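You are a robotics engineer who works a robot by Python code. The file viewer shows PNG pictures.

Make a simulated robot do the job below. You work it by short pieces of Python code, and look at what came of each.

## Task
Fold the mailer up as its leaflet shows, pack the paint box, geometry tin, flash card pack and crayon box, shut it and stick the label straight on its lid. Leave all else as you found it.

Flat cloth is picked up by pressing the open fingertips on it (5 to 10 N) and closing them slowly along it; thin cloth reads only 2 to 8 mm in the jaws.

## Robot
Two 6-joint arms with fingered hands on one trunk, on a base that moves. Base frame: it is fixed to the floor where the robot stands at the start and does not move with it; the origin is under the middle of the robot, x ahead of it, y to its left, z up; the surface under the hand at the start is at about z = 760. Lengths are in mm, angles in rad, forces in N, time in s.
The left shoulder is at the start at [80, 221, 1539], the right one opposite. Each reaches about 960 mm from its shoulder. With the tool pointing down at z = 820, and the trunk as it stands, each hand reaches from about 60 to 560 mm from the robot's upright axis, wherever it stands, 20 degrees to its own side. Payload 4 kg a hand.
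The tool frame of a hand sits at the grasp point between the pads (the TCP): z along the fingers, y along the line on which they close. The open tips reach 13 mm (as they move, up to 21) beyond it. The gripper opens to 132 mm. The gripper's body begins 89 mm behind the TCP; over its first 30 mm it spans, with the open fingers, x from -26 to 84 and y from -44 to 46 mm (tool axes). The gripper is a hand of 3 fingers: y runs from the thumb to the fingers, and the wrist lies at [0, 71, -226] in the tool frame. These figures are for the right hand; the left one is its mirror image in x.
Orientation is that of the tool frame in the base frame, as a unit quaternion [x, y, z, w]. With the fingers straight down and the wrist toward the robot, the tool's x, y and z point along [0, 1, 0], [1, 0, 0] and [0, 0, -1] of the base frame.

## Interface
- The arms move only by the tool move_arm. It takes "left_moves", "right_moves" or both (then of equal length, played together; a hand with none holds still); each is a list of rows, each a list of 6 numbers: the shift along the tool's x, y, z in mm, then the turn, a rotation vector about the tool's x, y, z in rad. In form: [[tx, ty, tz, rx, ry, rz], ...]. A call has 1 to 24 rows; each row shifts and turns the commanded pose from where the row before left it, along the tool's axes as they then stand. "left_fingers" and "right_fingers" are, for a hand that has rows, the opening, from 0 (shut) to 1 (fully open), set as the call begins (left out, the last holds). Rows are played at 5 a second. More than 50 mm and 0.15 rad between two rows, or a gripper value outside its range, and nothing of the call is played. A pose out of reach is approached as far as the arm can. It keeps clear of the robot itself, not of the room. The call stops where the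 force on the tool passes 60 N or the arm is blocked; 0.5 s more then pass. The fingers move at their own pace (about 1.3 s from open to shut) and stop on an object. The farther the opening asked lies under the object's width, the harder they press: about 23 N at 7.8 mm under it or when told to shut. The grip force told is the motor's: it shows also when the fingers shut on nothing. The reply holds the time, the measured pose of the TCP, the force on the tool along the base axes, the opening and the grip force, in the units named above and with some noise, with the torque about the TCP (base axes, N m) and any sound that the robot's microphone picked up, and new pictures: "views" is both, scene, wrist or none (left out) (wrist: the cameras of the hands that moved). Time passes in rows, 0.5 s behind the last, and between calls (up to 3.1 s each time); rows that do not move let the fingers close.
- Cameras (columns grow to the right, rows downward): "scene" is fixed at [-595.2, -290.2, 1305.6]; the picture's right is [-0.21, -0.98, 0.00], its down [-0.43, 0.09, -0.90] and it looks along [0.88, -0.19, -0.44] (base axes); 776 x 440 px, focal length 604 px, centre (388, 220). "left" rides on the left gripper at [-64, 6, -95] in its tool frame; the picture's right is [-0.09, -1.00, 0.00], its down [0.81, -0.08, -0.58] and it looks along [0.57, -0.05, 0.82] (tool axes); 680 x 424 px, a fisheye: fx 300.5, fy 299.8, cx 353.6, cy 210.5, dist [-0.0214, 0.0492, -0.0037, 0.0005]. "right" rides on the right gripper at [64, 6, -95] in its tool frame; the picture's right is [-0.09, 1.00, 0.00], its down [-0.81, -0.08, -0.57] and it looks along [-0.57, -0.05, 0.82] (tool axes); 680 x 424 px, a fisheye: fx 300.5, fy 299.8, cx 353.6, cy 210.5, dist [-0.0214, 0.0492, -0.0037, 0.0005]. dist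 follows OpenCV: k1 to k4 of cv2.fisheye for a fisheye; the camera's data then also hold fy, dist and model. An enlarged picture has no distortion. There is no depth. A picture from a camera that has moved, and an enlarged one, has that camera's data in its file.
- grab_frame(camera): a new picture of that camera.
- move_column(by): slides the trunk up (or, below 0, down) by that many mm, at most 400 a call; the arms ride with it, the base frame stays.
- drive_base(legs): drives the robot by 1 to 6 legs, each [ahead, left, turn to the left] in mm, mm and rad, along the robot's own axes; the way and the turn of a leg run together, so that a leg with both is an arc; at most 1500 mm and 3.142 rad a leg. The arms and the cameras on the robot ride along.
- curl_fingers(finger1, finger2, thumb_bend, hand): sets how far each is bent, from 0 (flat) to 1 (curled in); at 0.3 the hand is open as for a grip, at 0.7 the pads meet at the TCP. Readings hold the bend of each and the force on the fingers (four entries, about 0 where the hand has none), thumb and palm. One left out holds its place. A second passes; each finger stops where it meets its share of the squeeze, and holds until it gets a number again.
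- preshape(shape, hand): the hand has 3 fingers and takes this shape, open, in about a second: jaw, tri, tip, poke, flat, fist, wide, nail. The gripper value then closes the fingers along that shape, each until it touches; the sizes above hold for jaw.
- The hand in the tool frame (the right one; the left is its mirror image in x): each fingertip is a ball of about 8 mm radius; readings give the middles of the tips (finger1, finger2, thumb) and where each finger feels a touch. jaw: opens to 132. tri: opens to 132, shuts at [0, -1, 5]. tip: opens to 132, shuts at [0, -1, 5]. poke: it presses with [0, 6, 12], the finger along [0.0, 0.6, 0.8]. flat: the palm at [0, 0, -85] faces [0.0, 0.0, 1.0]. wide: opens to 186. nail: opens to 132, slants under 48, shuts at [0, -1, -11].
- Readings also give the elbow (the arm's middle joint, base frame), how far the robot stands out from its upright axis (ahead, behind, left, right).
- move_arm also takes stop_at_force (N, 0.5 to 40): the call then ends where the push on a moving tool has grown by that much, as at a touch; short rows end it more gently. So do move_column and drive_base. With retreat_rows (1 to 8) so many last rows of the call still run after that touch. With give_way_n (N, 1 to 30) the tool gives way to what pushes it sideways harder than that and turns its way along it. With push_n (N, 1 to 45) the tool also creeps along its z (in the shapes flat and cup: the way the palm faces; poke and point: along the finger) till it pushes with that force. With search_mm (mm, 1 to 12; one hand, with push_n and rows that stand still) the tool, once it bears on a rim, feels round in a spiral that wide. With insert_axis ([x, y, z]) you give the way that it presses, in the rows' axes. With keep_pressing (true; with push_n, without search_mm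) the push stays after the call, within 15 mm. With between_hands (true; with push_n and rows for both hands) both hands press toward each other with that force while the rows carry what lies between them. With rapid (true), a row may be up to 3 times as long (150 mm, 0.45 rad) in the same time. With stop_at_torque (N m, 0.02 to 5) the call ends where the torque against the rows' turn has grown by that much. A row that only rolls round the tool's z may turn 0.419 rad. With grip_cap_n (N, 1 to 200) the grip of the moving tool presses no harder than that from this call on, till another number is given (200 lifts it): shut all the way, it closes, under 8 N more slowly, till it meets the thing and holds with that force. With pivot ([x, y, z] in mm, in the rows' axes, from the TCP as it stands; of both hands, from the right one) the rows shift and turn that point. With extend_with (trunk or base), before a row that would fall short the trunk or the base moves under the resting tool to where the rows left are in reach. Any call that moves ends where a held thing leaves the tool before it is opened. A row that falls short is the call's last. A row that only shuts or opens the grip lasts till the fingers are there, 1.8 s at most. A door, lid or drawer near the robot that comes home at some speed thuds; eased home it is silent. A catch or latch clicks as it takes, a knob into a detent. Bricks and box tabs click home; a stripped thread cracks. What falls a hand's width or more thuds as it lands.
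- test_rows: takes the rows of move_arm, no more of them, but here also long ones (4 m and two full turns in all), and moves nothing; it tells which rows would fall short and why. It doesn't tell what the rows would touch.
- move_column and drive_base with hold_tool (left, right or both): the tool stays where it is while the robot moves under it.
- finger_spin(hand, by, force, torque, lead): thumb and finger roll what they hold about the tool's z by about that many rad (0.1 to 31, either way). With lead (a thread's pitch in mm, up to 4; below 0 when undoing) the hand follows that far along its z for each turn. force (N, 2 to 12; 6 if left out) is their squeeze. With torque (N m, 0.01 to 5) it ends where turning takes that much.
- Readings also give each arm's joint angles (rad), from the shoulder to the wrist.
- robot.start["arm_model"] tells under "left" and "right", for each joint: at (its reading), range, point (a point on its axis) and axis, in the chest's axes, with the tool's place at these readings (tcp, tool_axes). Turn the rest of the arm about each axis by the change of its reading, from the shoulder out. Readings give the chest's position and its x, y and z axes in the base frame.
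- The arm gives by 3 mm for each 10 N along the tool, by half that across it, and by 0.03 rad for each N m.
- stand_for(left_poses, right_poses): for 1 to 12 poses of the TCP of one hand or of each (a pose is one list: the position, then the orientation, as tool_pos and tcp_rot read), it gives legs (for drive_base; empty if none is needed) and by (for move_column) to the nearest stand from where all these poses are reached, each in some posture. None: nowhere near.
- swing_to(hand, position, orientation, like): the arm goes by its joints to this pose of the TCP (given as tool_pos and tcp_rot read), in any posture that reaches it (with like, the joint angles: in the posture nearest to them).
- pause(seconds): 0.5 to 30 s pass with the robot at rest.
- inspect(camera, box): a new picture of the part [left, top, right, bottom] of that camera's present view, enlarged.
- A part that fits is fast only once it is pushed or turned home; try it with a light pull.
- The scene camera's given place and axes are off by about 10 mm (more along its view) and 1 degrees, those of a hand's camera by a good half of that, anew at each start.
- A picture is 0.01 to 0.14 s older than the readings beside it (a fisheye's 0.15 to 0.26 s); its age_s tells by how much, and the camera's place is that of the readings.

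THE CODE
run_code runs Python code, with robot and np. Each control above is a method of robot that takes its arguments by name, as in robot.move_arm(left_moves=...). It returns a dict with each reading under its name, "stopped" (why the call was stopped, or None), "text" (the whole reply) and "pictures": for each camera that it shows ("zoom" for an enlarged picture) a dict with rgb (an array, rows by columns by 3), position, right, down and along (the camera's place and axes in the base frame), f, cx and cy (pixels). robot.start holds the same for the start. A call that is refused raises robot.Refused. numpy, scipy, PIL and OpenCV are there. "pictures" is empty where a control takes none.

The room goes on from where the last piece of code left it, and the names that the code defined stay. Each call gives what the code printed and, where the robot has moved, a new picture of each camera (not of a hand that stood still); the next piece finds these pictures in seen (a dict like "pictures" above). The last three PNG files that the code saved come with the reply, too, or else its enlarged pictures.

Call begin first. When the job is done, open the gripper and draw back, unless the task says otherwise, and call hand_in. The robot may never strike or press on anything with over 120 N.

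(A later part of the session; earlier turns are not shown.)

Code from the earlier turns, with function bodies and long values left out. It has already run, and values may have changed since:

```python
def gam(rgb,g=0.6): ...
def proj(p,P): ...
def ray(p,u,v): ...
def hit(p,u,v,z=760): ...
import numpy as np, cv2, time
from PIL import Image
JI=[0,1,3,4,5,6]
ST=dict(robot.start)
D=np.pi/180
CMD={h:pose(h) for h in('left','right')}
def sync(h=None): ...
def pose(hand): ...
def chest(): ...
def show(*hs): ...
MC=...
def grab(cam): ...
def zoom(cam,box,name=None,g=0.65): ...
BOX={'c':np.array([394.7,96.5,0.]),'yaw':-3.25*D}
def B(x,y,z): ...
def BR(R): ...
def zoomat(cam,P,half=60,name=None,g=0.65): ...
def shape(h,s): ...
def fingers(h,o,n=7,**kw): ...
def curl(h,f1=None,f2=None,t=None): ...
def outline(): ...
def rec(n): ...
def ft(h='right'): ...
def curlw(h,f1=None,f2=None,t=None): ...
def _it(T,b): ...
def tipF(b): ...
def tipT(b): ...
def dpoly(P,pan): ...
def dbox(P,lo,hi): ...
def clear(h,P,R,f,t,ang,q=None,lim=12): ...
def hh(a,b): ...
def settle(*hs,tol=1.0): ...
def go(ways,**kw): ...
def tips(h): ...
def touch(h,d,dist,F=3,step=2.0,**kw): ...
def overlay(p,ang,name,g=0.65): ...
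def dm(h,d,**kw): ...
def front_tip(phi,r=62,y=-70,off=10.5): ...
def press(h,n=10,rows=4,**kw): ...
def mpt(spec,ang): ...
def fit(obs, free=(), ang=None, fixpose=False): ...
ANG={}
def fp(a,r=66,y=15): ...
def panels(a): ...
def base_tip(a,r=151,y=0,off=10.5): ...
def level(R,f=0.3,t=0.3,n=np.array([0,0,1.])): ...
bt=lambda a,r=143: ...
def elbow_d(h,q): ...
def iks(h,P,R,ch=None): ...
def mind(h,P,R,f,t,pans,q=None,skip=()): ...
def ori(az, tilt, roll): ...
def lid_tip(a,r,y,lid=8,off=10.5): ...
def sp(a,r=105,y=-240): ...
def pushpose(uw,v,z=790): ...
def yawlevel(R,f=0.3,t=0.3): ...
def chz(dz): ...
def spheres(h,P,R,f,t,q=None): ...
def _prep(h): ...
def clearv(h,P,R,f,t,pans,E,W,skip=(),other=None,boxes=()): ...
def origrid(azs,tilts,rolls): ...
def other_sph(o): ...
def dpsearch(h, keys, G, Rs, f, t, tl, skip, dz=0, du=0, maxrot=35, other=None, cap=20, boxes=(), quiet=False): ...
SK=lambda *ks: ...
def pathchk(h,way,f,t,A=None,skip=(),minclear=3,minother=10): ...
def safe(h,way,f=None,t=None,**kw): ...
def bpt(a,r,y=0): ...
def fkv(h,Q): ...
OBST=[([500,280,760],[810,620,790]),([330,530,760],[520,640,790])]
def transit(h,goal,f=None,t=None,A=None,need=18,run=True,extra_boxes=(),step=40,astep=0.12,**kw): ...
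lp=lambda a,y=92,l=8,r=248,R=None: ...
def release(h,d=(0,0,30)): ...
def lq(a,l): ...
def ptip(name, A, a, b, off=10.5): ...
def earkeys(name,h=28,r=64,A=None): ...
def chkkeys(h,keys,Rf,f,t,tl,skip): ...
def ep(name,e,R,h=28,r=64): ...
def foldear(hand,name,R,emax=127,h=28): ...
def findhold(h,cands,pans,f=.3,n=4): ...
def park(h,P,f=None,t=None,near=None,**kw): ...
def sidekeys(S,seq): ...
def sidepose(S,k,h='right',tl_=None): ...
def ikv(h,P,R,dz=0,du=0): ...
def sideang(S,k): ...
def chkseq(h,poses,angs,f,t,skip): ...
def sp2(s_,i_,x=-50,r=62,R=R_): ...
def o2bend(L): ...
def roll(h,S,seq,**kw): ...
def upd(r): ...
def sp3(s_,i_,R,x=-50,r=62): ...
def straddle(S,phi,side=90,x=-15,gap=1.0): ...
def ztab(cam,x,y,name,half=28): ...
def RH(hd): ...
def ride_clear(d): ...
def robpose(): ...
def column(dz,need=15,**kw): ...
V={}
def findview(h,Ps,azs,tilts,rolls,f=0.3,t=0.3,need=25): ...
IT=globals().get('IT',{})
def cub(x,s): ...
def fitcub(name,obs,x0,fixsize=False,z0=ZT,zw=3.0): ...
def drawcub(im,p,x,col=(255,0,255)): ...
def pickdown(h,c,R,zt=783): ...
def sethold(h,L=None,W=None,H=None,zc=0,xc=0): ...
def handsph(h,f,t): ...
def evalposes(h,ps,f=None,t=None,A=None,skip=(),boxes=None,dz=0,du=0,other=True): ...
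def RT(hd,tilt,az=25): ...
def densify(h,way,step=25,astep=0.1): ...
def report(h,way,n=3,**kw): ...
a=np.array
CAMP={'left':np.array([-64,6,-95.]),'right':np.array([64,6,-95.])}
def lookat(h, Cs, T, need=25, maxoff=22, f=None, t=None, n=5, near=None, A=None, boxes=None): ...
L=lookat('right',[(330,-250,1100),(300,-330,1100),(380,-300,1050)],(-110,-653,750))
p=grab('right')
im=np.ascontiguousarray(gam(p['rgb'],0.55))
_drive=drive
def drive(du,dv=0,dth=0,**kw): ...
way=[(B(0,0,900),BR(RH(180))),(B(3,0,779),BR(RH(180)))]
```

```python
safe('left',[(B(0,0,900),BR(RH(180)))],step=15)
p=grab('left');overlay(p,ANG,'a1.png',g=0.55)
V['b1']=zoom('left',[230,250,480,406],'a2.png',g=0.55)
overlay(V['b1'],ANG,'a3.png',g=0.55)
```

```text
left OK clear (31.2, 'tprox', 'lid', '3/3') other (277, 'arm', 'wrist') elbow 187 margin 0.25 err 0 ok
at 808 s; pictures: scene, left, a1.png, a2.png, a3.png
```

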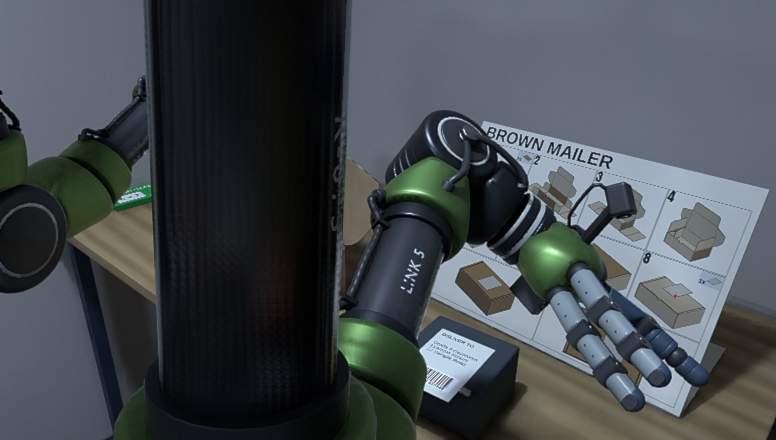

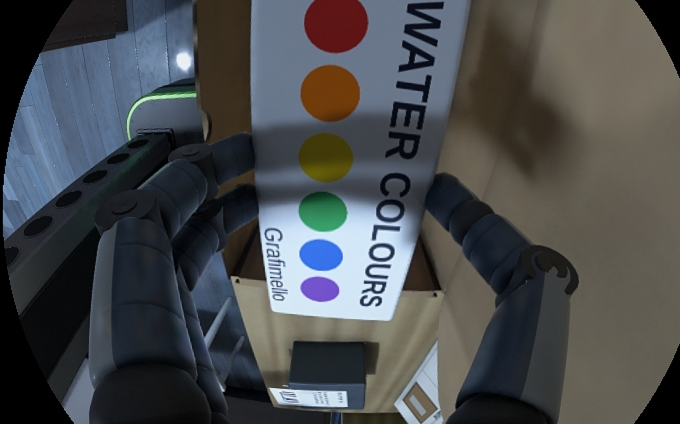

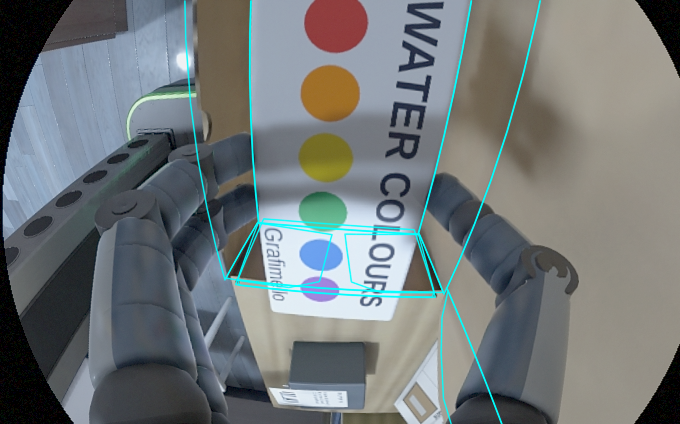

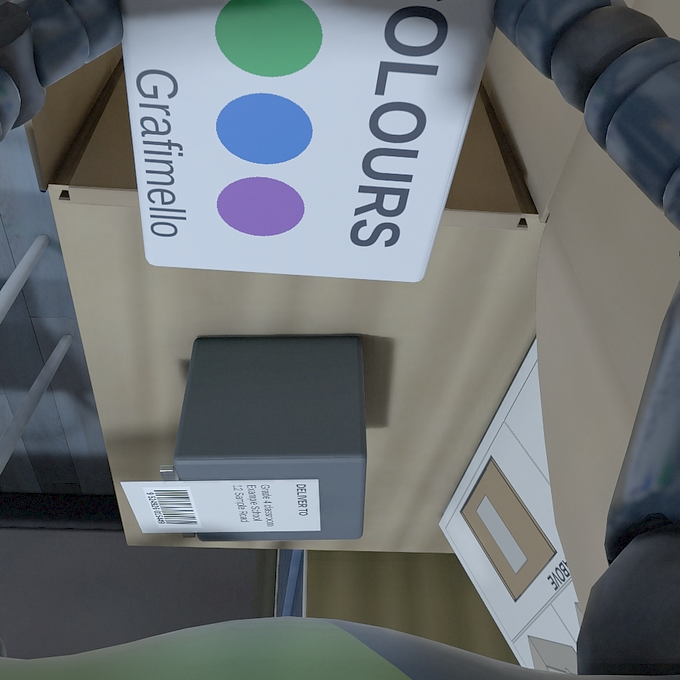

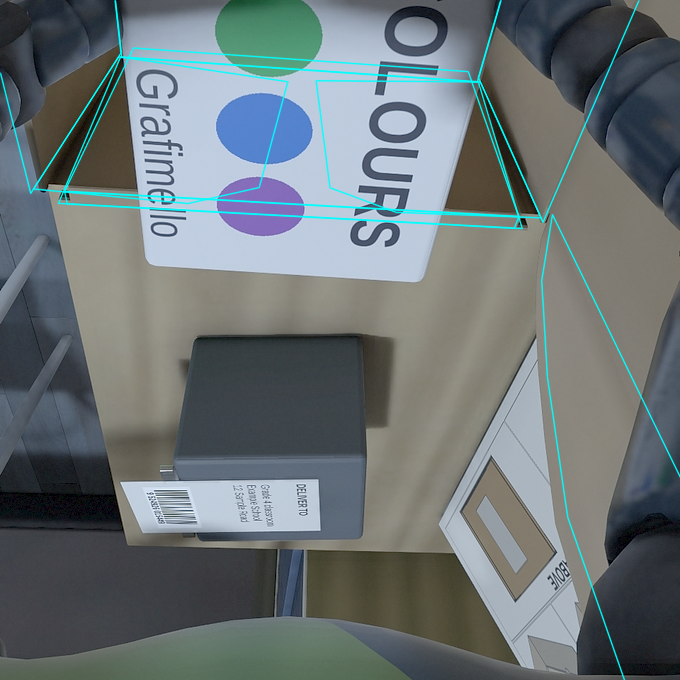

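```python
BOX['c']=np.array([397.5,96.5,0]);ANG.update(front=86,back=85.5)
r=go({'left':[(B(2,0,860),BR(RH(180)))]},step=15)
r=go({'left':[(B(2,0,786),BR(RH(180)))]},step=8,stop_at_force=4)
show('left')
if not r['stopped']:
    r=touch('left',[0,0,-1],14,F=2.5,step=1.0);show('left');print(tips('left').round(1))
```

```text
left P [399.9  96.1 787.3] z [ 0.  0. -1.] y [-1.  0. -0.] F [-0.1 -0.9 -1.1] open 63.9 grip 18.7 ff [9.2, 9.1, 0.1, 0.0, 18.2, 0.0] q [ 0.39 -0.18  1.76  0.32 -0.95  2.64]
  ! stopped in row 12 (left hand): the force on the tool changed by as much as was asked; the commanded pose now lies on the row's line, as far along as the tool got
STOP: stopped in row 12 (left hand): the force on the tool changed by as much as was asked; the commanded pose now lies on the row's line, as far along as the tool got
left P [399.1  94.7 776.5] z [-0.  0. -1.] y [-1.    0.01  0.  ] F [ 1.6 -0.4 -0.5] open 63.8 grip 18.1 ff [9.6, 9.1, 0.0, 0.0, 18.4, 0.0] q [ 0.39 -0.18  1.73  0.32 -0.92  2.63]
[[358.3 106.1 771.3]
 [357.9  83.1 771.8]
 [440.6  94.7 772.1]]
at 818 s; pictures: scene, left
```

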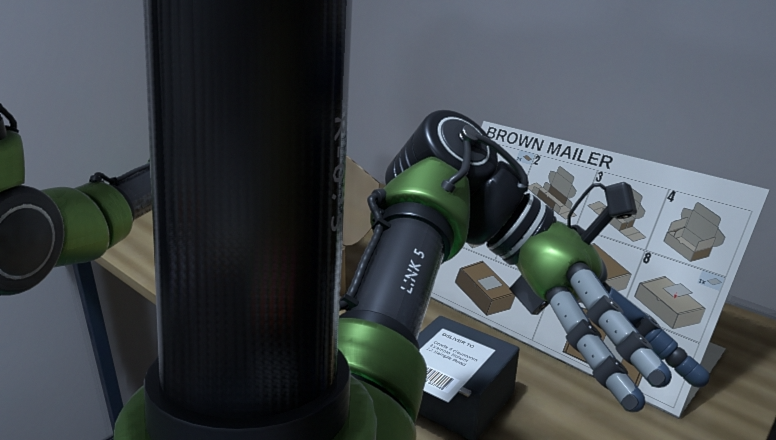

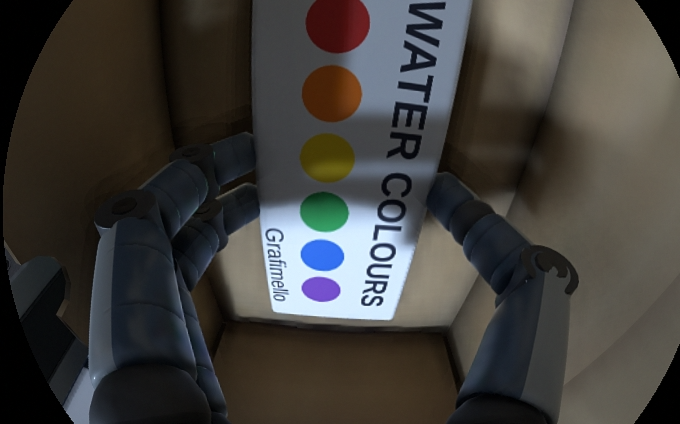

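```python
dm('left',[0,0,0.4]);fingers('left',79/132,5);show('left');sethold('left')
r=go({'left':[(B(1,0,900),BR(RH(180)))]},step=10,stop_at_force=4);show('left')
p=grab('left');im=overlay(p,ANG,None,g=0.55);drawcub(im,p,[399.3,94.7,90,169.3,67.9,13,763]);Image.fromarray(im).save('a1.png')
```

```text
left P [399.1  94.6 776.8] z [ 0.  0. -1.] y [-1.  0. -0.] F [-1.   0.2  0.2] open 77.0 grip 0.1 ff [0.0, 0.0, 0.0, 0.0, 0.0, 0.2] q [ 0.39 -0.18  1.73  0.32 -0.92  2.63]
left P [399.9  96.  899.8] z [-0.  0. -1.] y [-1.  0.  0.] F [0.8 0.3 0.3] open 77.0 grip 0.1 ff [0.1, 0.1, 0.0, 0.0, 0.1, 0.0] q [ 0.39 -0.16  2.08  0.26 -1.27  2.74]
at 827 s; pictures: scene, left, a1.png
```

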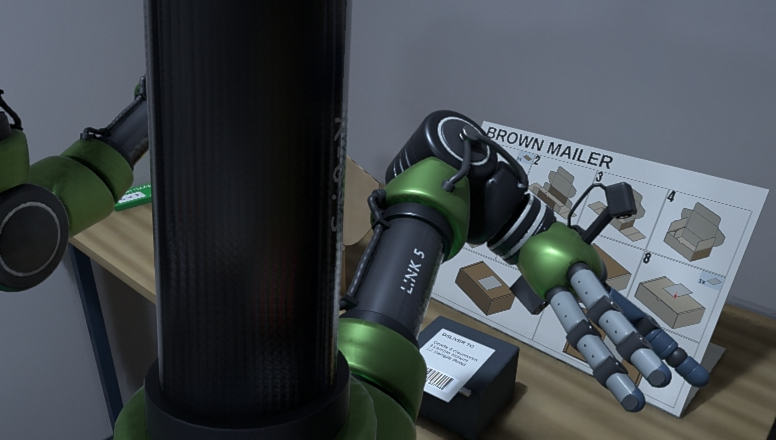

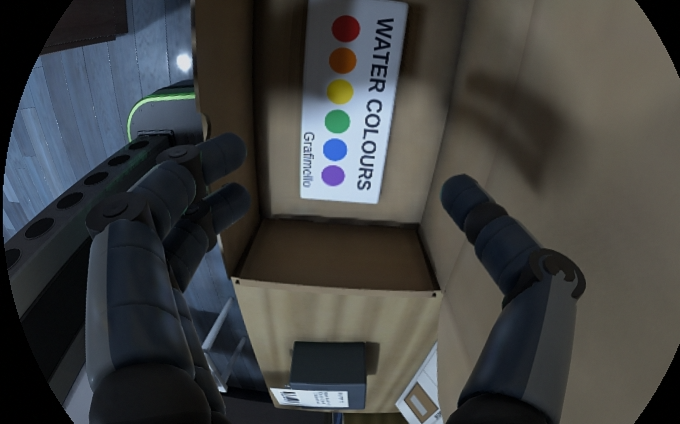

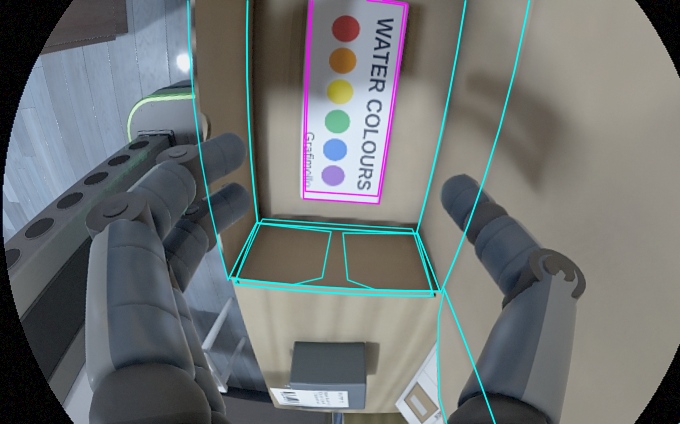

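```python
safe('left',[(a([380,120,915.]),RH(178))],step=20)
safe('right',[(CMD['right'][0]+[-40,-20,30],CMD['right'][1])])
drive(0,252)
transit('left',(a([450,470,900.]),RH(-92)),need=25)
print(ride_clear([165,0,0]))
x=IT['tin'];Rg=RH(x[2]-90)
for du,dz in((160,-30),(165,-50),(175,-40)):
    print(du,dz,evalposes('left',[(a([x[0],x[1],z]),Rg) for z in(774,850)],du=du,dz=dz,boxes=(),skip=[(['ftip','ttip'],['TABLE'])]))
```

```text
left OK clear (32.2, 'tprox', 'lid', '1/3') other (278, 'arm', 'wrist') elbow 186 margin 0.29 err 0 ok
right OK clear (99,) other (277, 'wrist', 'arm') elbow 178 margin 0.2 err 0 ok
{'left': (45, 'tprox-lid'), 'right': (99, '')}
robot (array([-41.3,   4.6]), 0.005) None
settled (array([-41.3,   4.5]), 0.005)
left transit rows 43 legs 1 min clear 80
{'left': (86, 'arm-tuck'), 'right': (99, '')}
160 -30 (array([[ 0.488,  0.611,  0.75 , -0.683, -1.076, -1.853],
       [ 0.488,  0.553,  1.074, -0.617, -1.288, -2.027]]), array([0.715, 0.719]), array([449.521, 432.772]), array([4.649, 4.649]), array(['tprox-WALL', 'tprox-WALL'], dtype=object))
165 -50 (array([[ 0.493,  0.566,  0.888, -0.653, -1.146, -1.921],
       [ 0.493,  0.537,  1.159, -0.605, -1.342, -2.071]]), array([0.853, 0.665]), array([436.694, 428.055]), array([4.649, 4.649]), array(['tprox-WALL', 'tprox-WALL'], dtype=object))
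175 -40 (array([[ 0.501,  0.54 ,  0.902, -0.655, -1.131, -1.92 ],
       [ 0.501,  0.508,  1.177, -0.604, -1.329, -2.072]]), array([0.867, 0.679]), array([429.067, 419.448]), array([4.649, 4.649]), array(['tprox-WALL', 'tprox-WALL'], dtype=object))
at 846 s; pictures: scene, right, left
```

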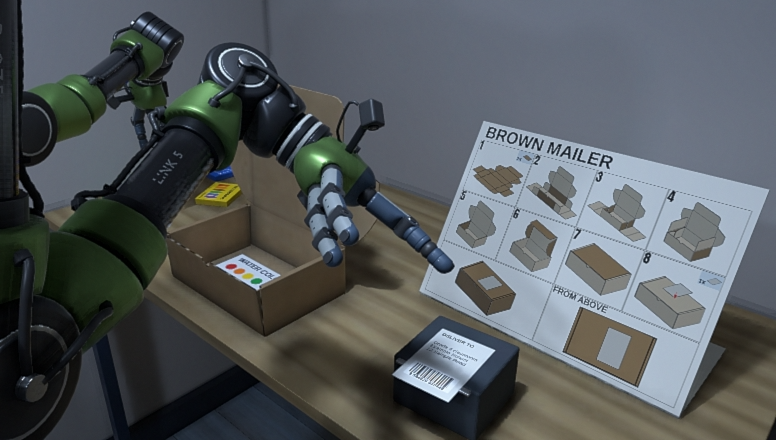

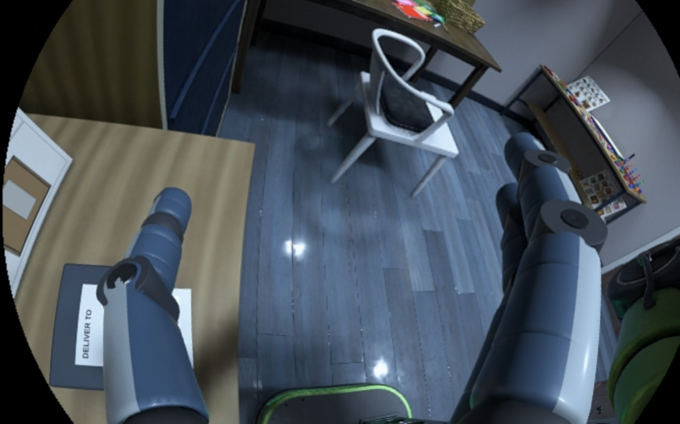

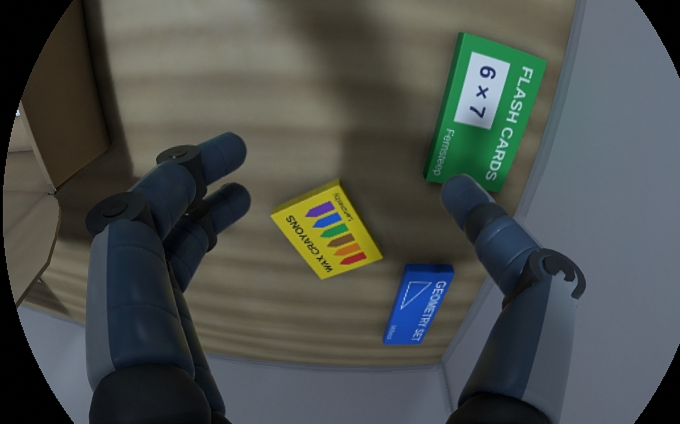

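```python
V['f1']=zoomat('left',[430,585,770],100,'a1.png')
V['w1']=zoom('left',[400,300,560,400],'a2.png',g=0.5)
print(V['f1']['position'])
```

```text
[390.215 467.57  999.574]
at 846 s; pictures: a1.png, a2.png
```

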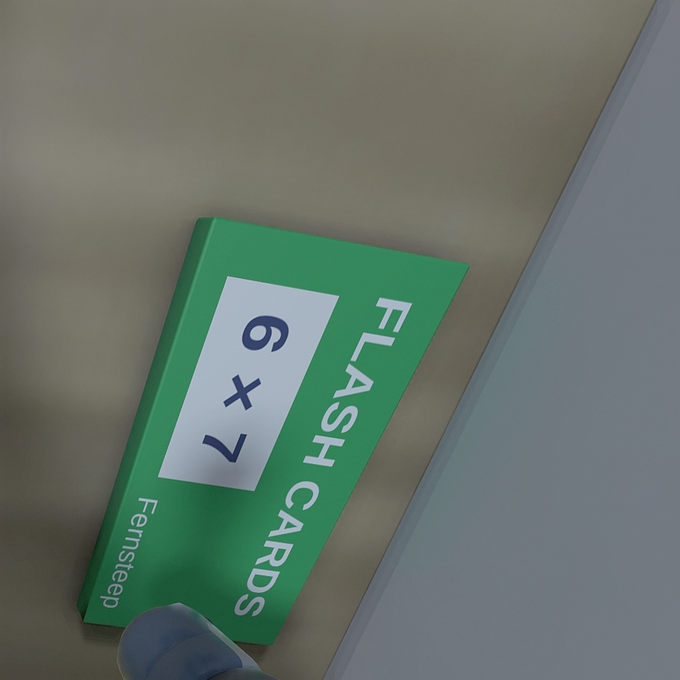

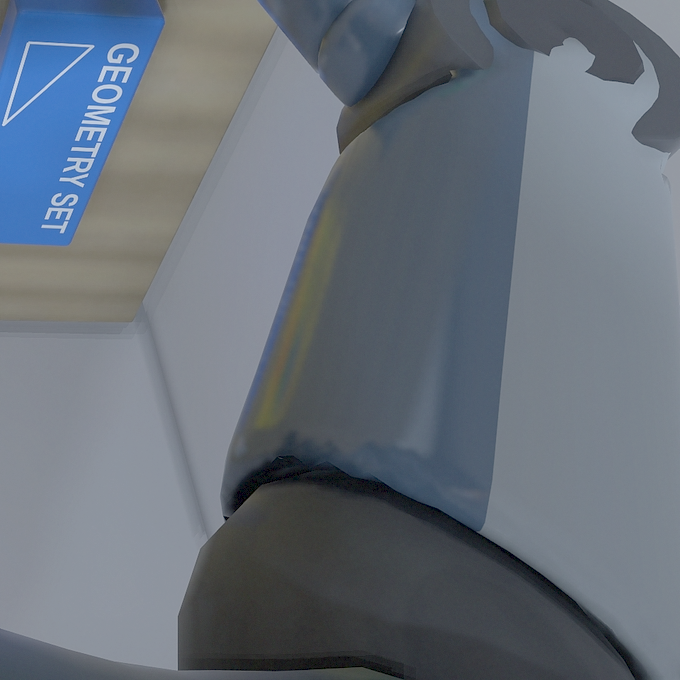

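```python
Am=[];bm=[]
for k,uv in(('t1',(372,10)),('t2',(290,2)),('t2',(329,84)),('w1',(143,310)),('w1',(207,540))):
    d=ray(V[k],*uv);n=a([-d[1],d[0]]);n/=np.linalg.norm(n);Am.append(n);bm.append(n@V[k]['position'][:2]);print(k,np.degrees(np.arctan2(d[1],d[0])).round(2))
s=np.linalg.lstsq(a(Am),a(bm),rcond=None)[0];print(s,a(Am)@s-bm)
o=lambda k,l:[(V[k],s,uv) for s,uv in l]
fitcub('flash',o('f1',[((-1,-1,1),(214,217)),((-1,1,1),(469,264)),((1,-1,1),(86,623)),((1,1,1),(274,644)),((-1,-1,0),(197,218)),((1,-1,0),(78,606))]),[430,585,0,120,72,20])
print([hit(V['f1'],*uv,760.5).round(1) for uv in((655,0),(324,678))])
print([cub(IT['flash'],(sa,1,0)).round(1) for sa in(1,-1)])
```

```text
t1 34.37
t2 28.07
t2 27.86
w1 21.51
w1 21.57
[910.316 672.608] [-0.481 -0.406  1.393  0.025 -0.537]
flash [452.  586.5  -4.1 130.2  78.   13.8 760.5] res [0.3 0.4 0.2 0.1 0.1 0.1]
[array([331.8, 657. , 760.5]), array([543.7, 659. , 760.5])]
[array([519.7, 620.7, 760.5]), array([389.9, 630.1, 760.5])]
at 846 s; pictures: none, as the robot has not moved
```

```python
drive(160);column(-30)
x=IT['tin'];Rg=RH(x[2]-90)
OBST[:]=[([520,400,760],[640,520,775]),([380,540,760],[525,635,778])]
way=[(a([x[0],x[1]-3,850]),Rg)]
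report('left',way)
go({'left':way},step=20)
show('left')
p=grab('left');im=drawcub(np.ascontiguousarray(gam(p['rgb'],0.65)),p,x);Image.fromarray(im).save('a1.png')
```

```text
{'left': (87, 'arm-dustL'), 'right': (99, '')}
robot (array([117.5,   2.3]), -0.002) None
settled (array([117.4,   2.4]), -0.002)
{'left': (61, 'arm-dustL'), 'right': (99, '')}
chest [ 121.9    3.8 1394.6] None
0 [626. 485. 866.] tilt 0 hd -92 [ 0.41  0.24  1.59 -0.62 -1.5  -2.08] mg 0.51 63 arm-dustL 328
3 [672. 534. 856.] tilt 0 hd -92 [ 0.46  0.41  1.31 -0.61 -1.38 -2.06] mg 0.62 40 tprox-WALL 388
5 [703. 566. 850.] tilt 0 hd -92 [ 0.49  0.55  1.08 -0.62 -1.29 -2.02] mg 0.72 8 tprox-WALL 431
min mg 0.51 ed 328 clear 8 tprox-WALL jump 0.13
left P [703.  566.2 849.2] z [ 0.01  0.   -1.  ] y [-0.04 -1.   -0.  ] F [-0.5 -0.4  0.5] open 77.0 grip 0.1 ff [0.1, 0.1, 0.0, 0.1, 0.0, 0.0] q [ 0.49  0.53  1.1  -0.62 -1.29 -2.03]
at 854 s; pictures: scene, right, left, a1.png
```

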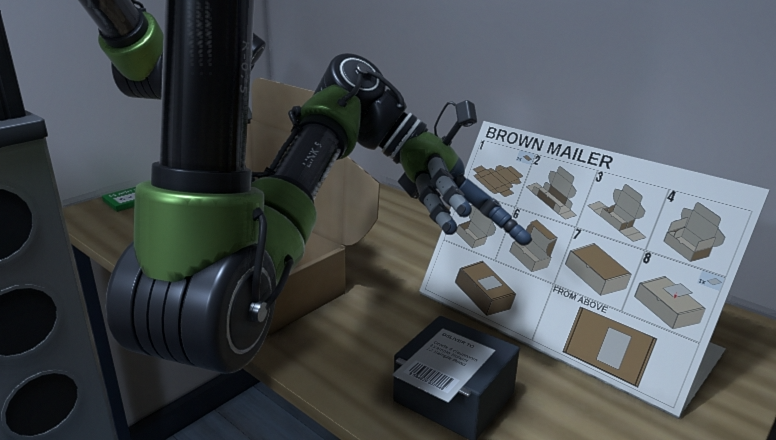

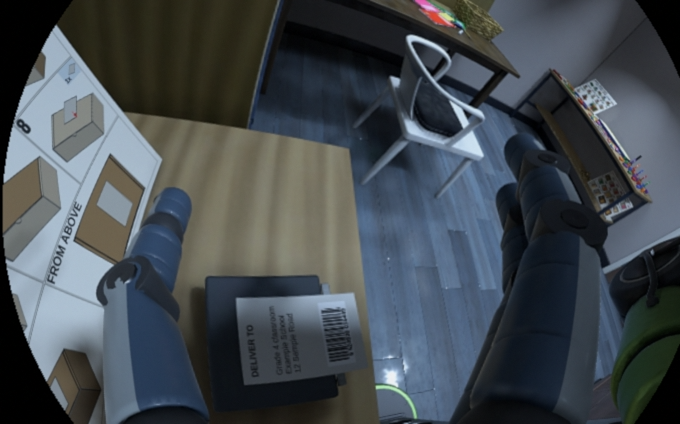

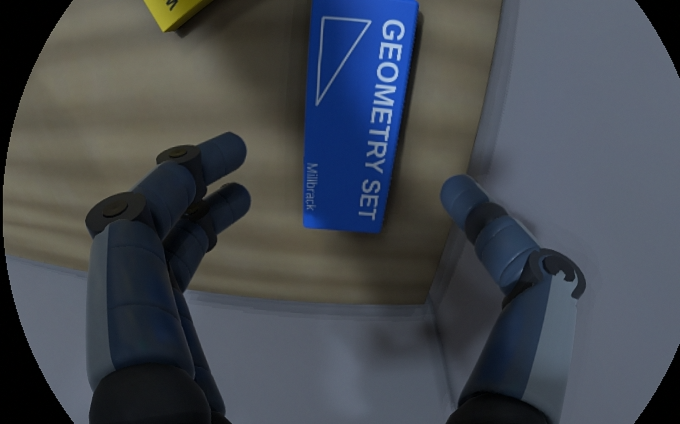

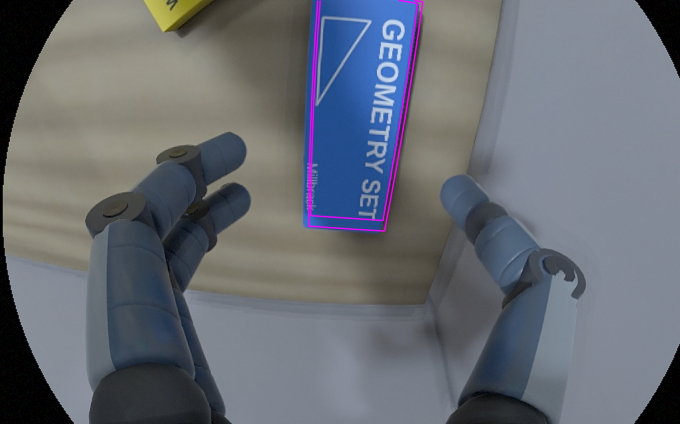

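```python
V['l2']=zoom('right',[200,230,400,424],'a1.png')
pickdown('left',[703.5,567],Rg)
dm('left',[0,0,0.3])
fingers('left',0.0,6,grip_cap_n=18);show('left');print(tips('left').round(1));zg=pose('left')[0][2]
dm('left',[0,0,12],step=3);r=upd(robot.pause(seconds=1.0));show('left');print(tips('left').round(1),ST['left_torque'])
```

```text
! stopped in row 11 (left hand): the force on the tool changed by as much as was asked; the commanded pose now lies on the row's line, as far along as the tool got
STOP: stopped in row 11 (left hand): the force on the tool changed by as much as was asked; the commanded pose now lies on the row's line, as far along as the tool got
left P [704.2 566.2 774.1] z [ 0.01  0.   -1.  ] y [-0.04 -1.   -0.  ] F [0.6 1.5 1.3] open 77.7 grip 0.1 ff [1.8, 0.0, 0.0, 0.0, 0.0, 0.0] q [ 0.49  0.59  0.8  -0.68 -1.09 -1.87]
tips [[691.2 519.4 769.8]
 [714.2 518.  769.2]
 [706.  614.4 769.6]]
left P [704.2 566.2 773.9] z [ 0.  0. -1.] y [-0.04 -1.   -0.  ] F [-0.2 -0.4  1.1] open 53.2 grip 17.9 ff [9.3, 8.9, 0.0, 0.1, 17.4, 0.0] q [ 0.49  0.59  0.8  -0.68 -1.09 -1.87]
[[691.6 533.8 768.8]
 [714.9 532.4 768.6]
 [705.6 602.2 771.3]]
left P [703.8 566.4 785.9] z [ 0.  0. -1.] y [-0.04 -1.   -0.  ] F [-0.8 -0.1 -1.5] open 52.7 grip 18.2 ff [8.8, 8.8, 0.1, 0.0, 17.6, 0.0] q [ 0.49  0.57  0.87 -0.66 -1.13 -1.91]
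[[691.2 534.1 780.8]
 [714.5 532.6 780.6]
 [705.1 602.4 783.4]] [0.01, -0.03, 0.02]
at 865 s; pictures: scene, left, a1.png
```

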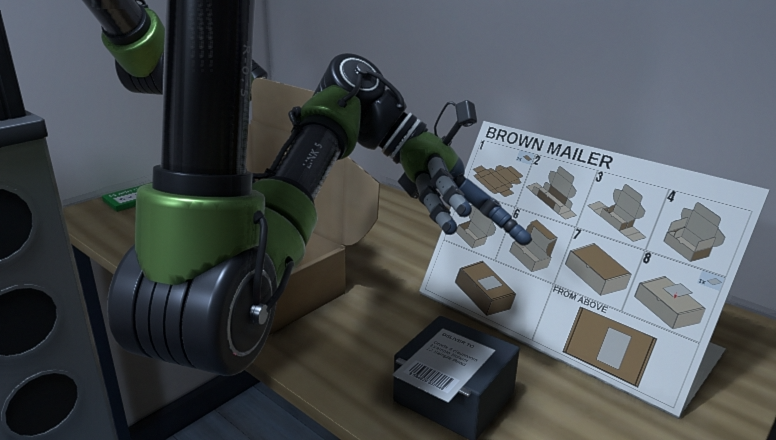

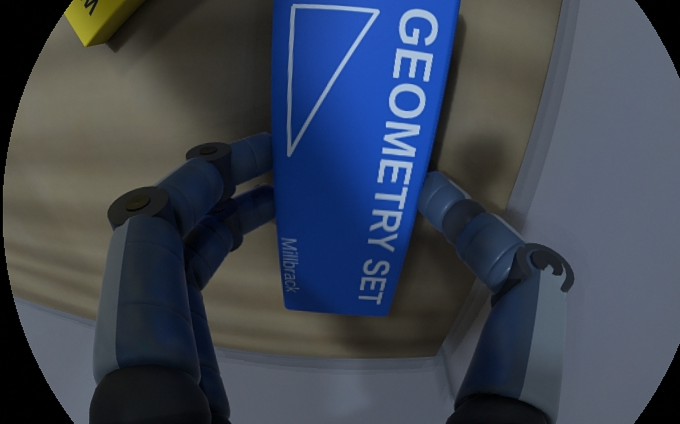

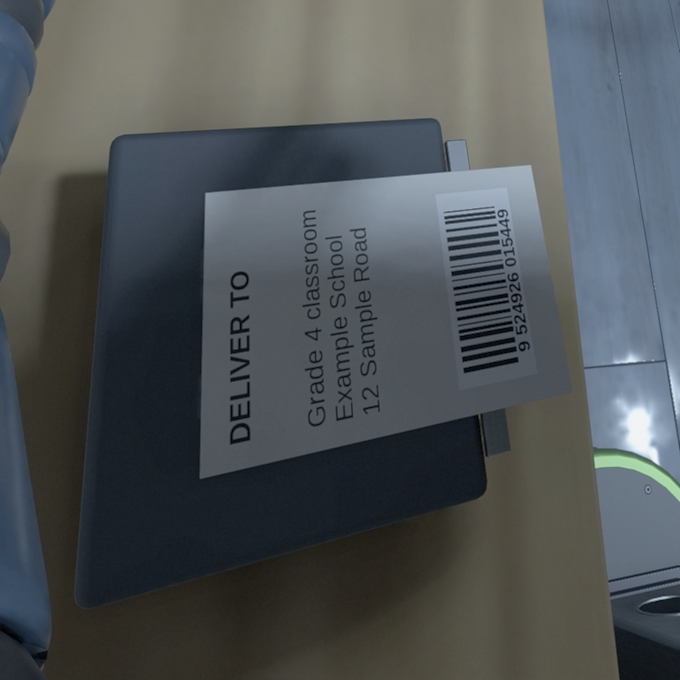

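```python
sethold('left',160,57,15,zc=6)
go({'left':[(a([700,560,830.]),Rg)]},step=10)
way=[(a([640,490,870.]),RH(-92)),(a([600,460,890.]),RH(-92))]
report('left',way,n=5);safe('left',way,step=20)
drive(-155);
way=[(a([370,400,895.]),RH(-100)),(a([360,300,895.]),RH(-125)),(a([375,190,895.]),RH(-160)),(B(0,0,895),BR(RH(-180))),(B(2,0,800),BR(RH(-180)))]
report('left',way)
```

```text
0 [688. 546. 838.] tilt 0 hd -92 [ 0.47  0.47  1.17 -0.62 -1.32 -2.02] mg 0.69 31 tprox-WALL 407
5 [627. 480. 877.] tilt 0 hd -92 [ 0.4   0.24  1.63 -0.62 -1.54 -2.1 ] mg 0.47 65 arm-dustL 329
7 [600. 460. 890.] tilt 0 hd -92 [ 0.38  0.17  1.77 -0.63 -1.6  -2.12] mg 0.41 70 arm-dustL 302
min mg 0.41 ed 302 clear 31 tprox-WALL jump 0.11
left OK clear (36.8, 'tprox', 'WALL', '1/11') other (274, 'arm', 'wrist') elbow 302 margin 0.41 err 0 ok
{'left': (69, 'arm-dustL'), 'right': (99, '')}
robot (array([-35.1,   5.2]), 0.007) None
settled (array([-35. ,   5.2]), 0.007)
0 [427. 444. 890.] tilt 0 hd -94 [ 0.37  0.1   1.85 -0.62 -1.6  -2.15] mg 0.41 99  279
3 [370. 400. 895.] tilt 0 hd -100 [ 0.32 -0.09  2.08 -0.6  -1.6  -2.21] mg 0.40 86 held-dustL 210
6 [364. 340. 895.] tilt 0 hd -115 [ 0.17 -0.19  2.17 -0.56 -1.54 -2.29] mg 0.40 58 held-dustL 178
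9 [362. 284. 895.] tilt nan hd -130 [ 0.02 -0.25  2.22 -0.51 -1.49 -2.37] mg 0.34 34 held-stripL 165
12 [369. 237. 895.] tilt nan hd -145 [-0.11 -0.26  2.23 -0.44 -1.43 -2.48] mg 0.33 34 held-stripL 168
15 [375. 190. 895.] tilt nan hd -160 [-0.22 -0.25  2.23 -0.36 -1.37 -2.61] mg 0.34 34 held-stripL 175
18 [392. 120. 895.] tilt 0 hd -175 [-0.38 -0.17  2.16 -0.3  -1.35 -2.71] mg 0.30 35 tprox-lid 193
21 [398.  96. 848.] tilt 0 hd -180 [-0.42 -0.17  2.01 -0.29 -1.2  -2.71] mg 0.30 24 tprox-lid 194
23 [400.  96. 800.] tilt 0 hd -180 [-0.42 -0.18  1.88 -0.31 -1.07 -2.66] mg 0.34 18 tprox-back 193
min mg 0.26 ed 165 clear 18 tprox-back jump 0.08
at 873 s; pictures: scene, right, left
```

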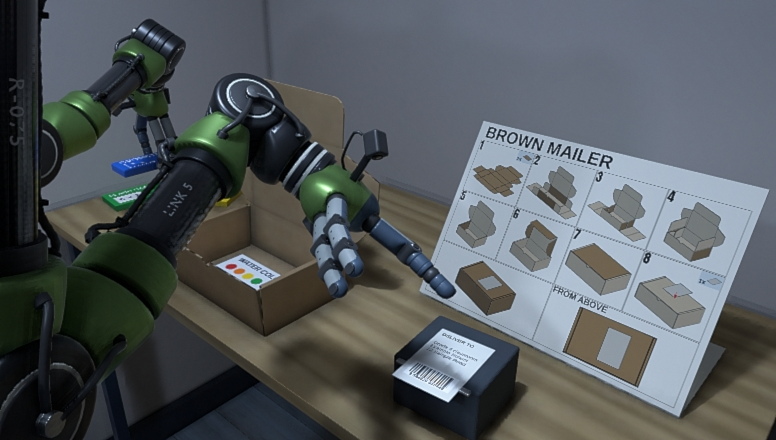

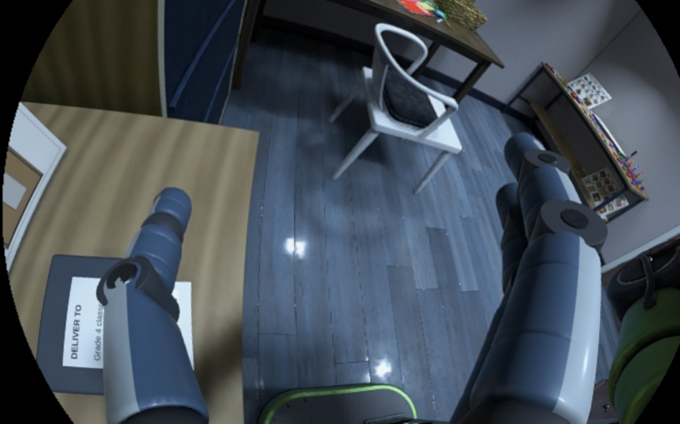

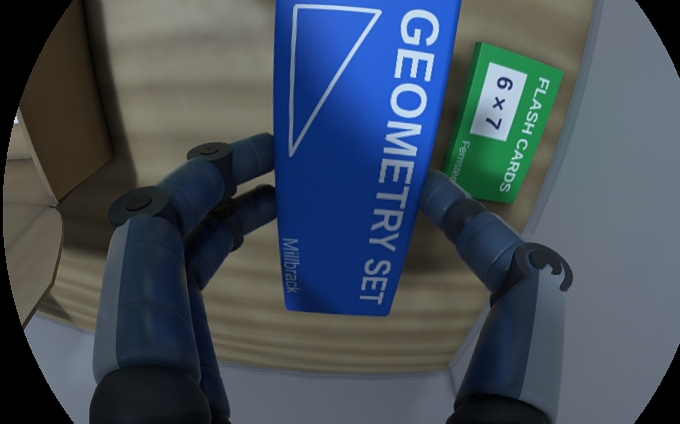

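```python
def place(h,way,zexp,x=2):
    R=way[-1][1]
    safe(h,way,step=20,astep=0.08)
    r=go({h:[(B(x,0,zexp+10),R)]},step=8,stop_at_force=4)
    show(h)
    if not r['stopped']:
        r=touch(h,[0,0,-1],18,F=2.5,step=1.0);show(h);print(tips(h).round(1))
    return r
place('left',way[:-1]+[(B(2,0,860),BR(RH(-180)))],763+14+13.5);
```

```text
left OK clear (23.7, 'tprox', 'lid', '32/32') other (108, 'wrist', 'wrist') elbow 165 margin 0.26 err 0 ok
left P [400.4  99.3 799. ] z [ 0.  0. -1.] y [-1.  0. -0.] F [ 0.   0.6 -0.7] open 52.6 grip 18.2 ff [8.7, 8.4, 0.1, 0.2, 17.0, 0.1] q [-0.42 -0.19  1.9  -0.3  -1.07 -2.67]
  ! stopped in row 12 (left hand): the force on the tool changed by as much as was asked; the commanded pose now lies on the row's line, as far along as the tool got
STOP: stopped in row 12 (left hand): the force on the tool changed by as much as was asked; the commanded pose now lies on the row's line, as far along as the tool got
left P [400.1  97.8 792.3] z [ 0.01  0.   -1.  ] y [-1.    0.   -0.01] F [-0.6  0.8 -1.3] open 52.7 grip 18.3 ff [10.0, 8.4, 0.0, 0.1, 18.4, 0.1] q [-0.42 -0.19  1.87 -0.31 -1.04 -2.66]
[[368.3 109.7 787.7]
 [368.2  86.3 786.3]
 [437.5  97.9 788.5]]
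at 887 s; pictures: scene, left
```

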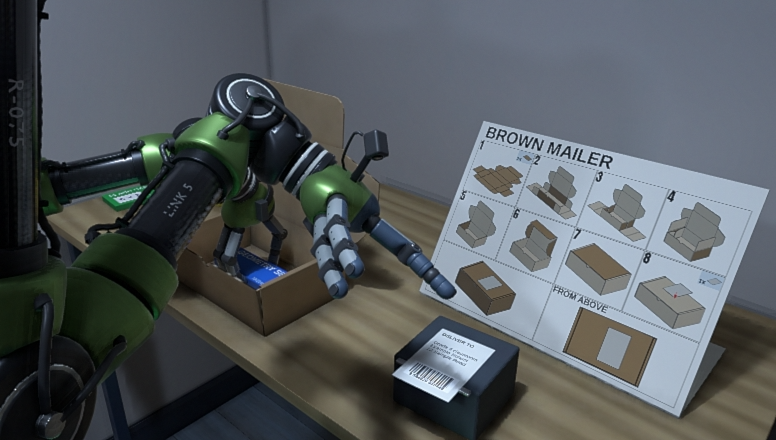

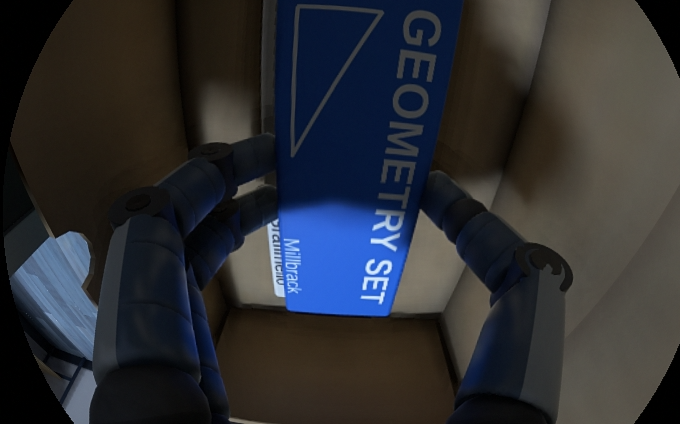

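```python
def letgo(h,o,z=895):
    dm(h,[0,0,0.2]);fingers(h,o/132,5);show(h);sethold(h)
    r=go({h:[(np.r_[CMD[h][0][:2],z],CMD[h][1])]},step=10,stop_at_force=4);show(h)
letgo('left',68)
p=grab('left');im=overlay(p,ANG,None,g=0.55);drawcub(im,p,[402.5,97.8,90,159,57,15,778.5]);Image.fromarray(im).save('a1.png')
x=IT['flash'];Rg=RH(x[2]-90)
way=[(a([375,190,895.]),RH(-160)),(a([360,300,895.]),RH(-125)),(a([380,420,890.]),RH(-100)),(a([x[0],x[1]-8,850]),Rg)]
report('left',way,n=5,f=0.44,t=0.44)
print(evalposes('left',[(a([x[0],x[1],774]),Rg)],boxes=()))
```

```text
left P [400.1  97.2 792.7] z [ 0.    0.01 -1.  ] y [-1.  0. -0.] F [-0.2  0.   0.4] open 67.8 grip 0.1 ff [0.1, 0.0, 0.0, 0.0, 0.0, 0.0] q [-0.42 -0.19  1.87 -0.31 -1.05 -2.66]
left P [398.7  97.6 896.5] z [ 0.01 -0.   -1.  ] y [-1.    0.   -0.01] F [ 0.3 -0.2  0.9] open 67.8 grip 0.1 ff [0.1, 0.0, 0.0, 0.1, 0.0, 0.0] q [-0.42 -0.16  2.15 -0.27 -1.34 -2.75]
0 [394. 121. 895.] tilt 0 hd -175 [-0.37 -0.17  2.16 -0.3  -1.35 -2.71] mg 0.29 29 tprox-lid 193
5 [371. 221. 895.] tilt 0 hd -150 [-0.14 -0.25  2.23 -0.41 -1.41 -2.53] mg 0.33 36 ftip-stripL 171
10 [360. 300. 895.] tilt 0 hd -125 [ 0.06 -0.23  2.21 -0.53 -1.51 -2.34] mg 0.35 41 ftip-sideL 167
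15 [380. 420. 890.] tilt nan hd -100 [ 0.36 -0.05  2.02 -0.58 -1.57 -2.23] mg 0.44 99  225
20 [425. 519. 865.] tilt 0 hd -96 [ 0.53  0.17  1.69 -0.55 -1.42 -2.26] mg 0.59 54 tprox-WALL 304
23 [452. 579. 850.] tilt 0 hd -94 [ 0.61  0.31  1.45 -0.54 -1.32 -2.23] mg 0.69 -5 tprox-WALL 357
min mg 0.29 ed 166 clear -5 tprox-WALL jump 0.09
(array([[ 0.618,  0.336,  1.193, -0.583, -1.115, -2.114]]), array([0.888]), array([364.637]), array([-11.222]), array(['tprox-WALL'], dtype=object))
at 895 s; pictures: scene, left, a1.png
```

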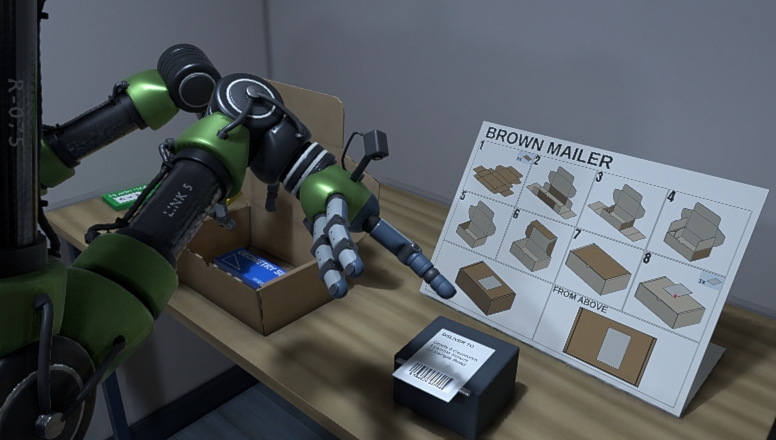

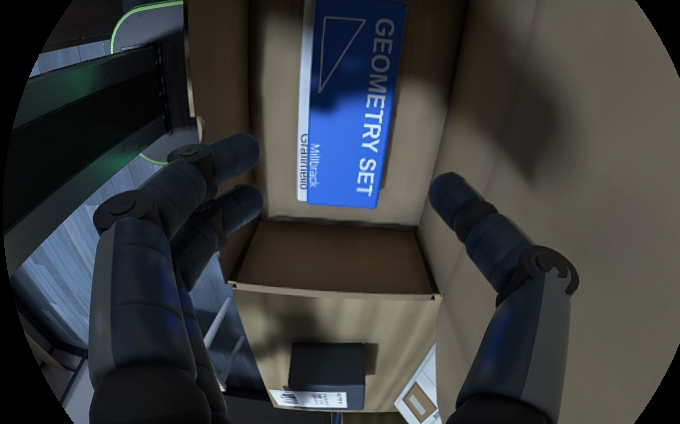

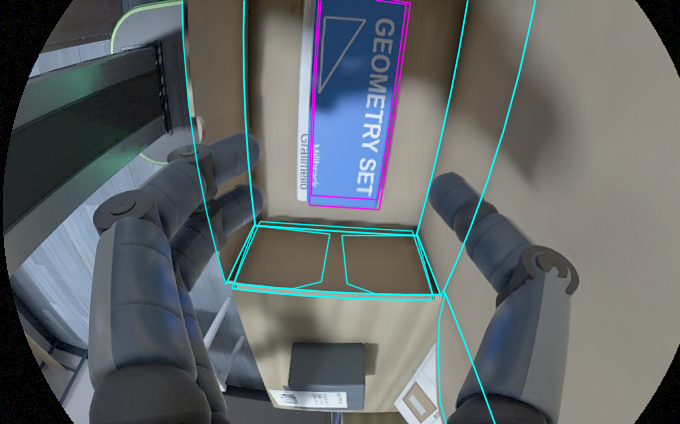

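```python
way[-1]=(a([x[0]+10,x[1]-22,870]),Rg)
go({'left':way},step=25,astep=0.1)
fingers('left',94/132,4)
p=grab('left');im=drawcub(np.ascontiguousarray(gam(p['rgb'],0.65)),p,x);Image.fromarray(im).save('a1.png')
V['f2']=zoomat('left',[x[0],x[1],770],150,'a2.png')
```

```text
at 903 s; pictures: scene, left, a1.png, a2.png
```

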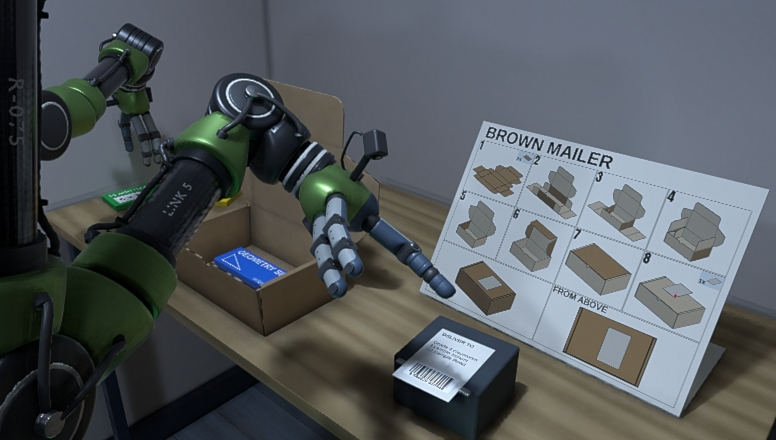

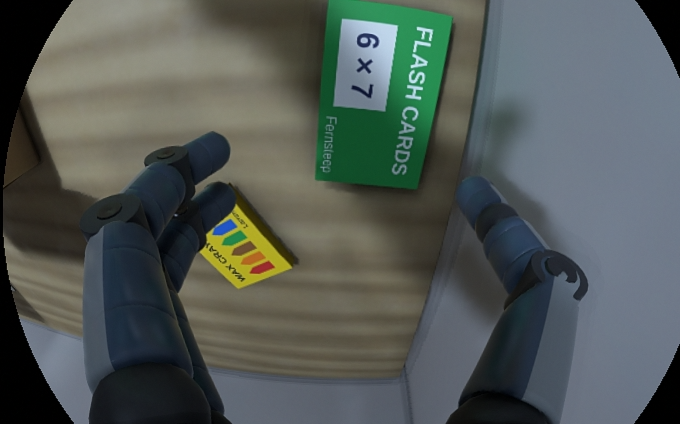

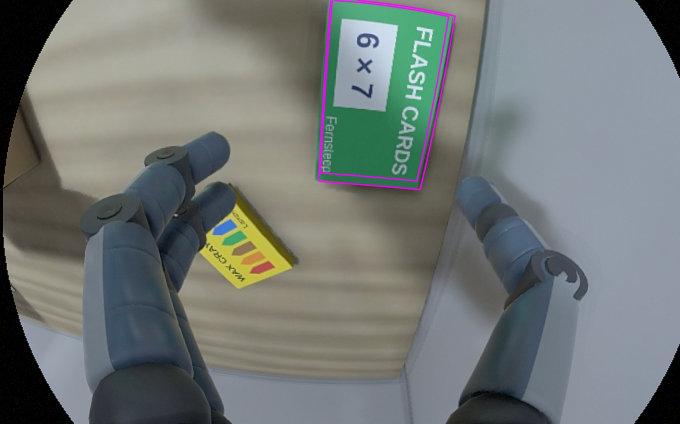

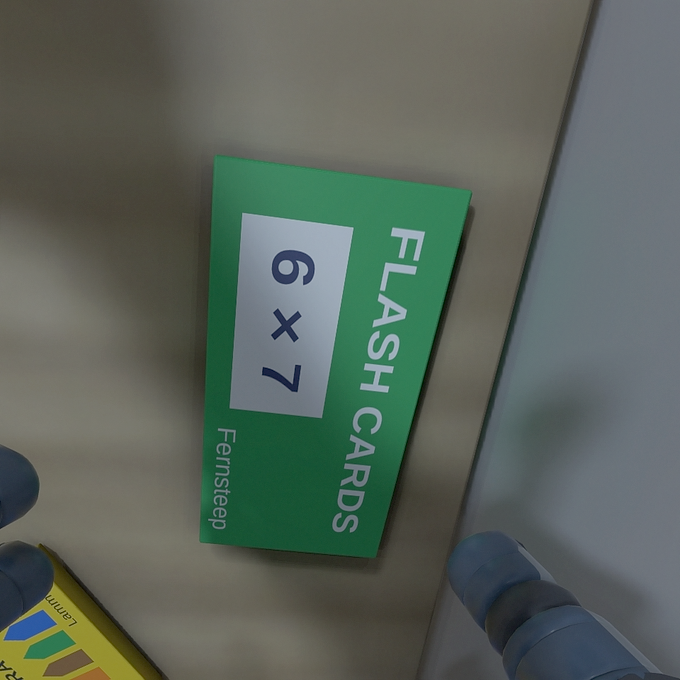

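```python
fitcub('flash',o('f1',[((-1,-1,1),(214,217)),((-1,1,1),(469,264)),((1,-1,1),(86,623)),((1,1,1),(274,644)),((-1,-1,0),(197,218)),((1,-1,0),(78,606))])+o('f2',[((-1,-1,1),(215,155)),((-1,1,1),(472,189)),((1,-1,1),(200,543)),((1,1,1),(377,558))]),[450,585,-4,130,78,14],zw=0.5)
x=IT['flash'];Rg=RH(x[2]-90)
r=go({'left':[(a([x[0],x[1]-1.5,830]),Rg)]},step=8,stop_at_force=3);show('left')
if not r['stopped']: pickdown('left',[x[0],x[1]-1.5],Rg)
```

```text
flash [451.5 585.2  -4.3 128.8  77.1  14.6 762. ] res [0.4 0.2 0.4 0.5 0.3 0.6 0.2 0.3 0.9 0.2]
left P [452.4 584.  829.8] z [-0.  0. -1.] y [-0.08 -1.   -0.  ] F [-0.3 -0.5 -0.1] open 93.5 grip 0.0 ff [0.0, 0.1, 0.1, 0.0, 0.0, 0.1] q [ 0.62  0.31  1.4  -0.54 -1.26 -2.23]
  ! stopped in row 12 (left hand): the force on the tool changed by as much as was asked; the commanded pose now lies on the row's line, as far along as the tool got
STOP: stopped in row 12 (left hand): the force on the tool changed by as much as was asked; the commanded pose now lies on the row's line, as far along as the tool got
left P [451.  584.5 774.9] z [-0. -0. -1.] y [-0.07 -1.    0.  ] F [0.1 0.7 1.7] open 94.6 grip 0.1 ff [0.0, 1.4, 0.1, 0.0, 0.0, 0.0] q [ 0.62  0.32  1.23 -0.58 -1.13 -2.12]
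tips [[434.7 530.8 769.6]
 [458.8 529.  769.2]
 [454.9 640.6 770.9]]
at 911 s; pictures: scene, left
```

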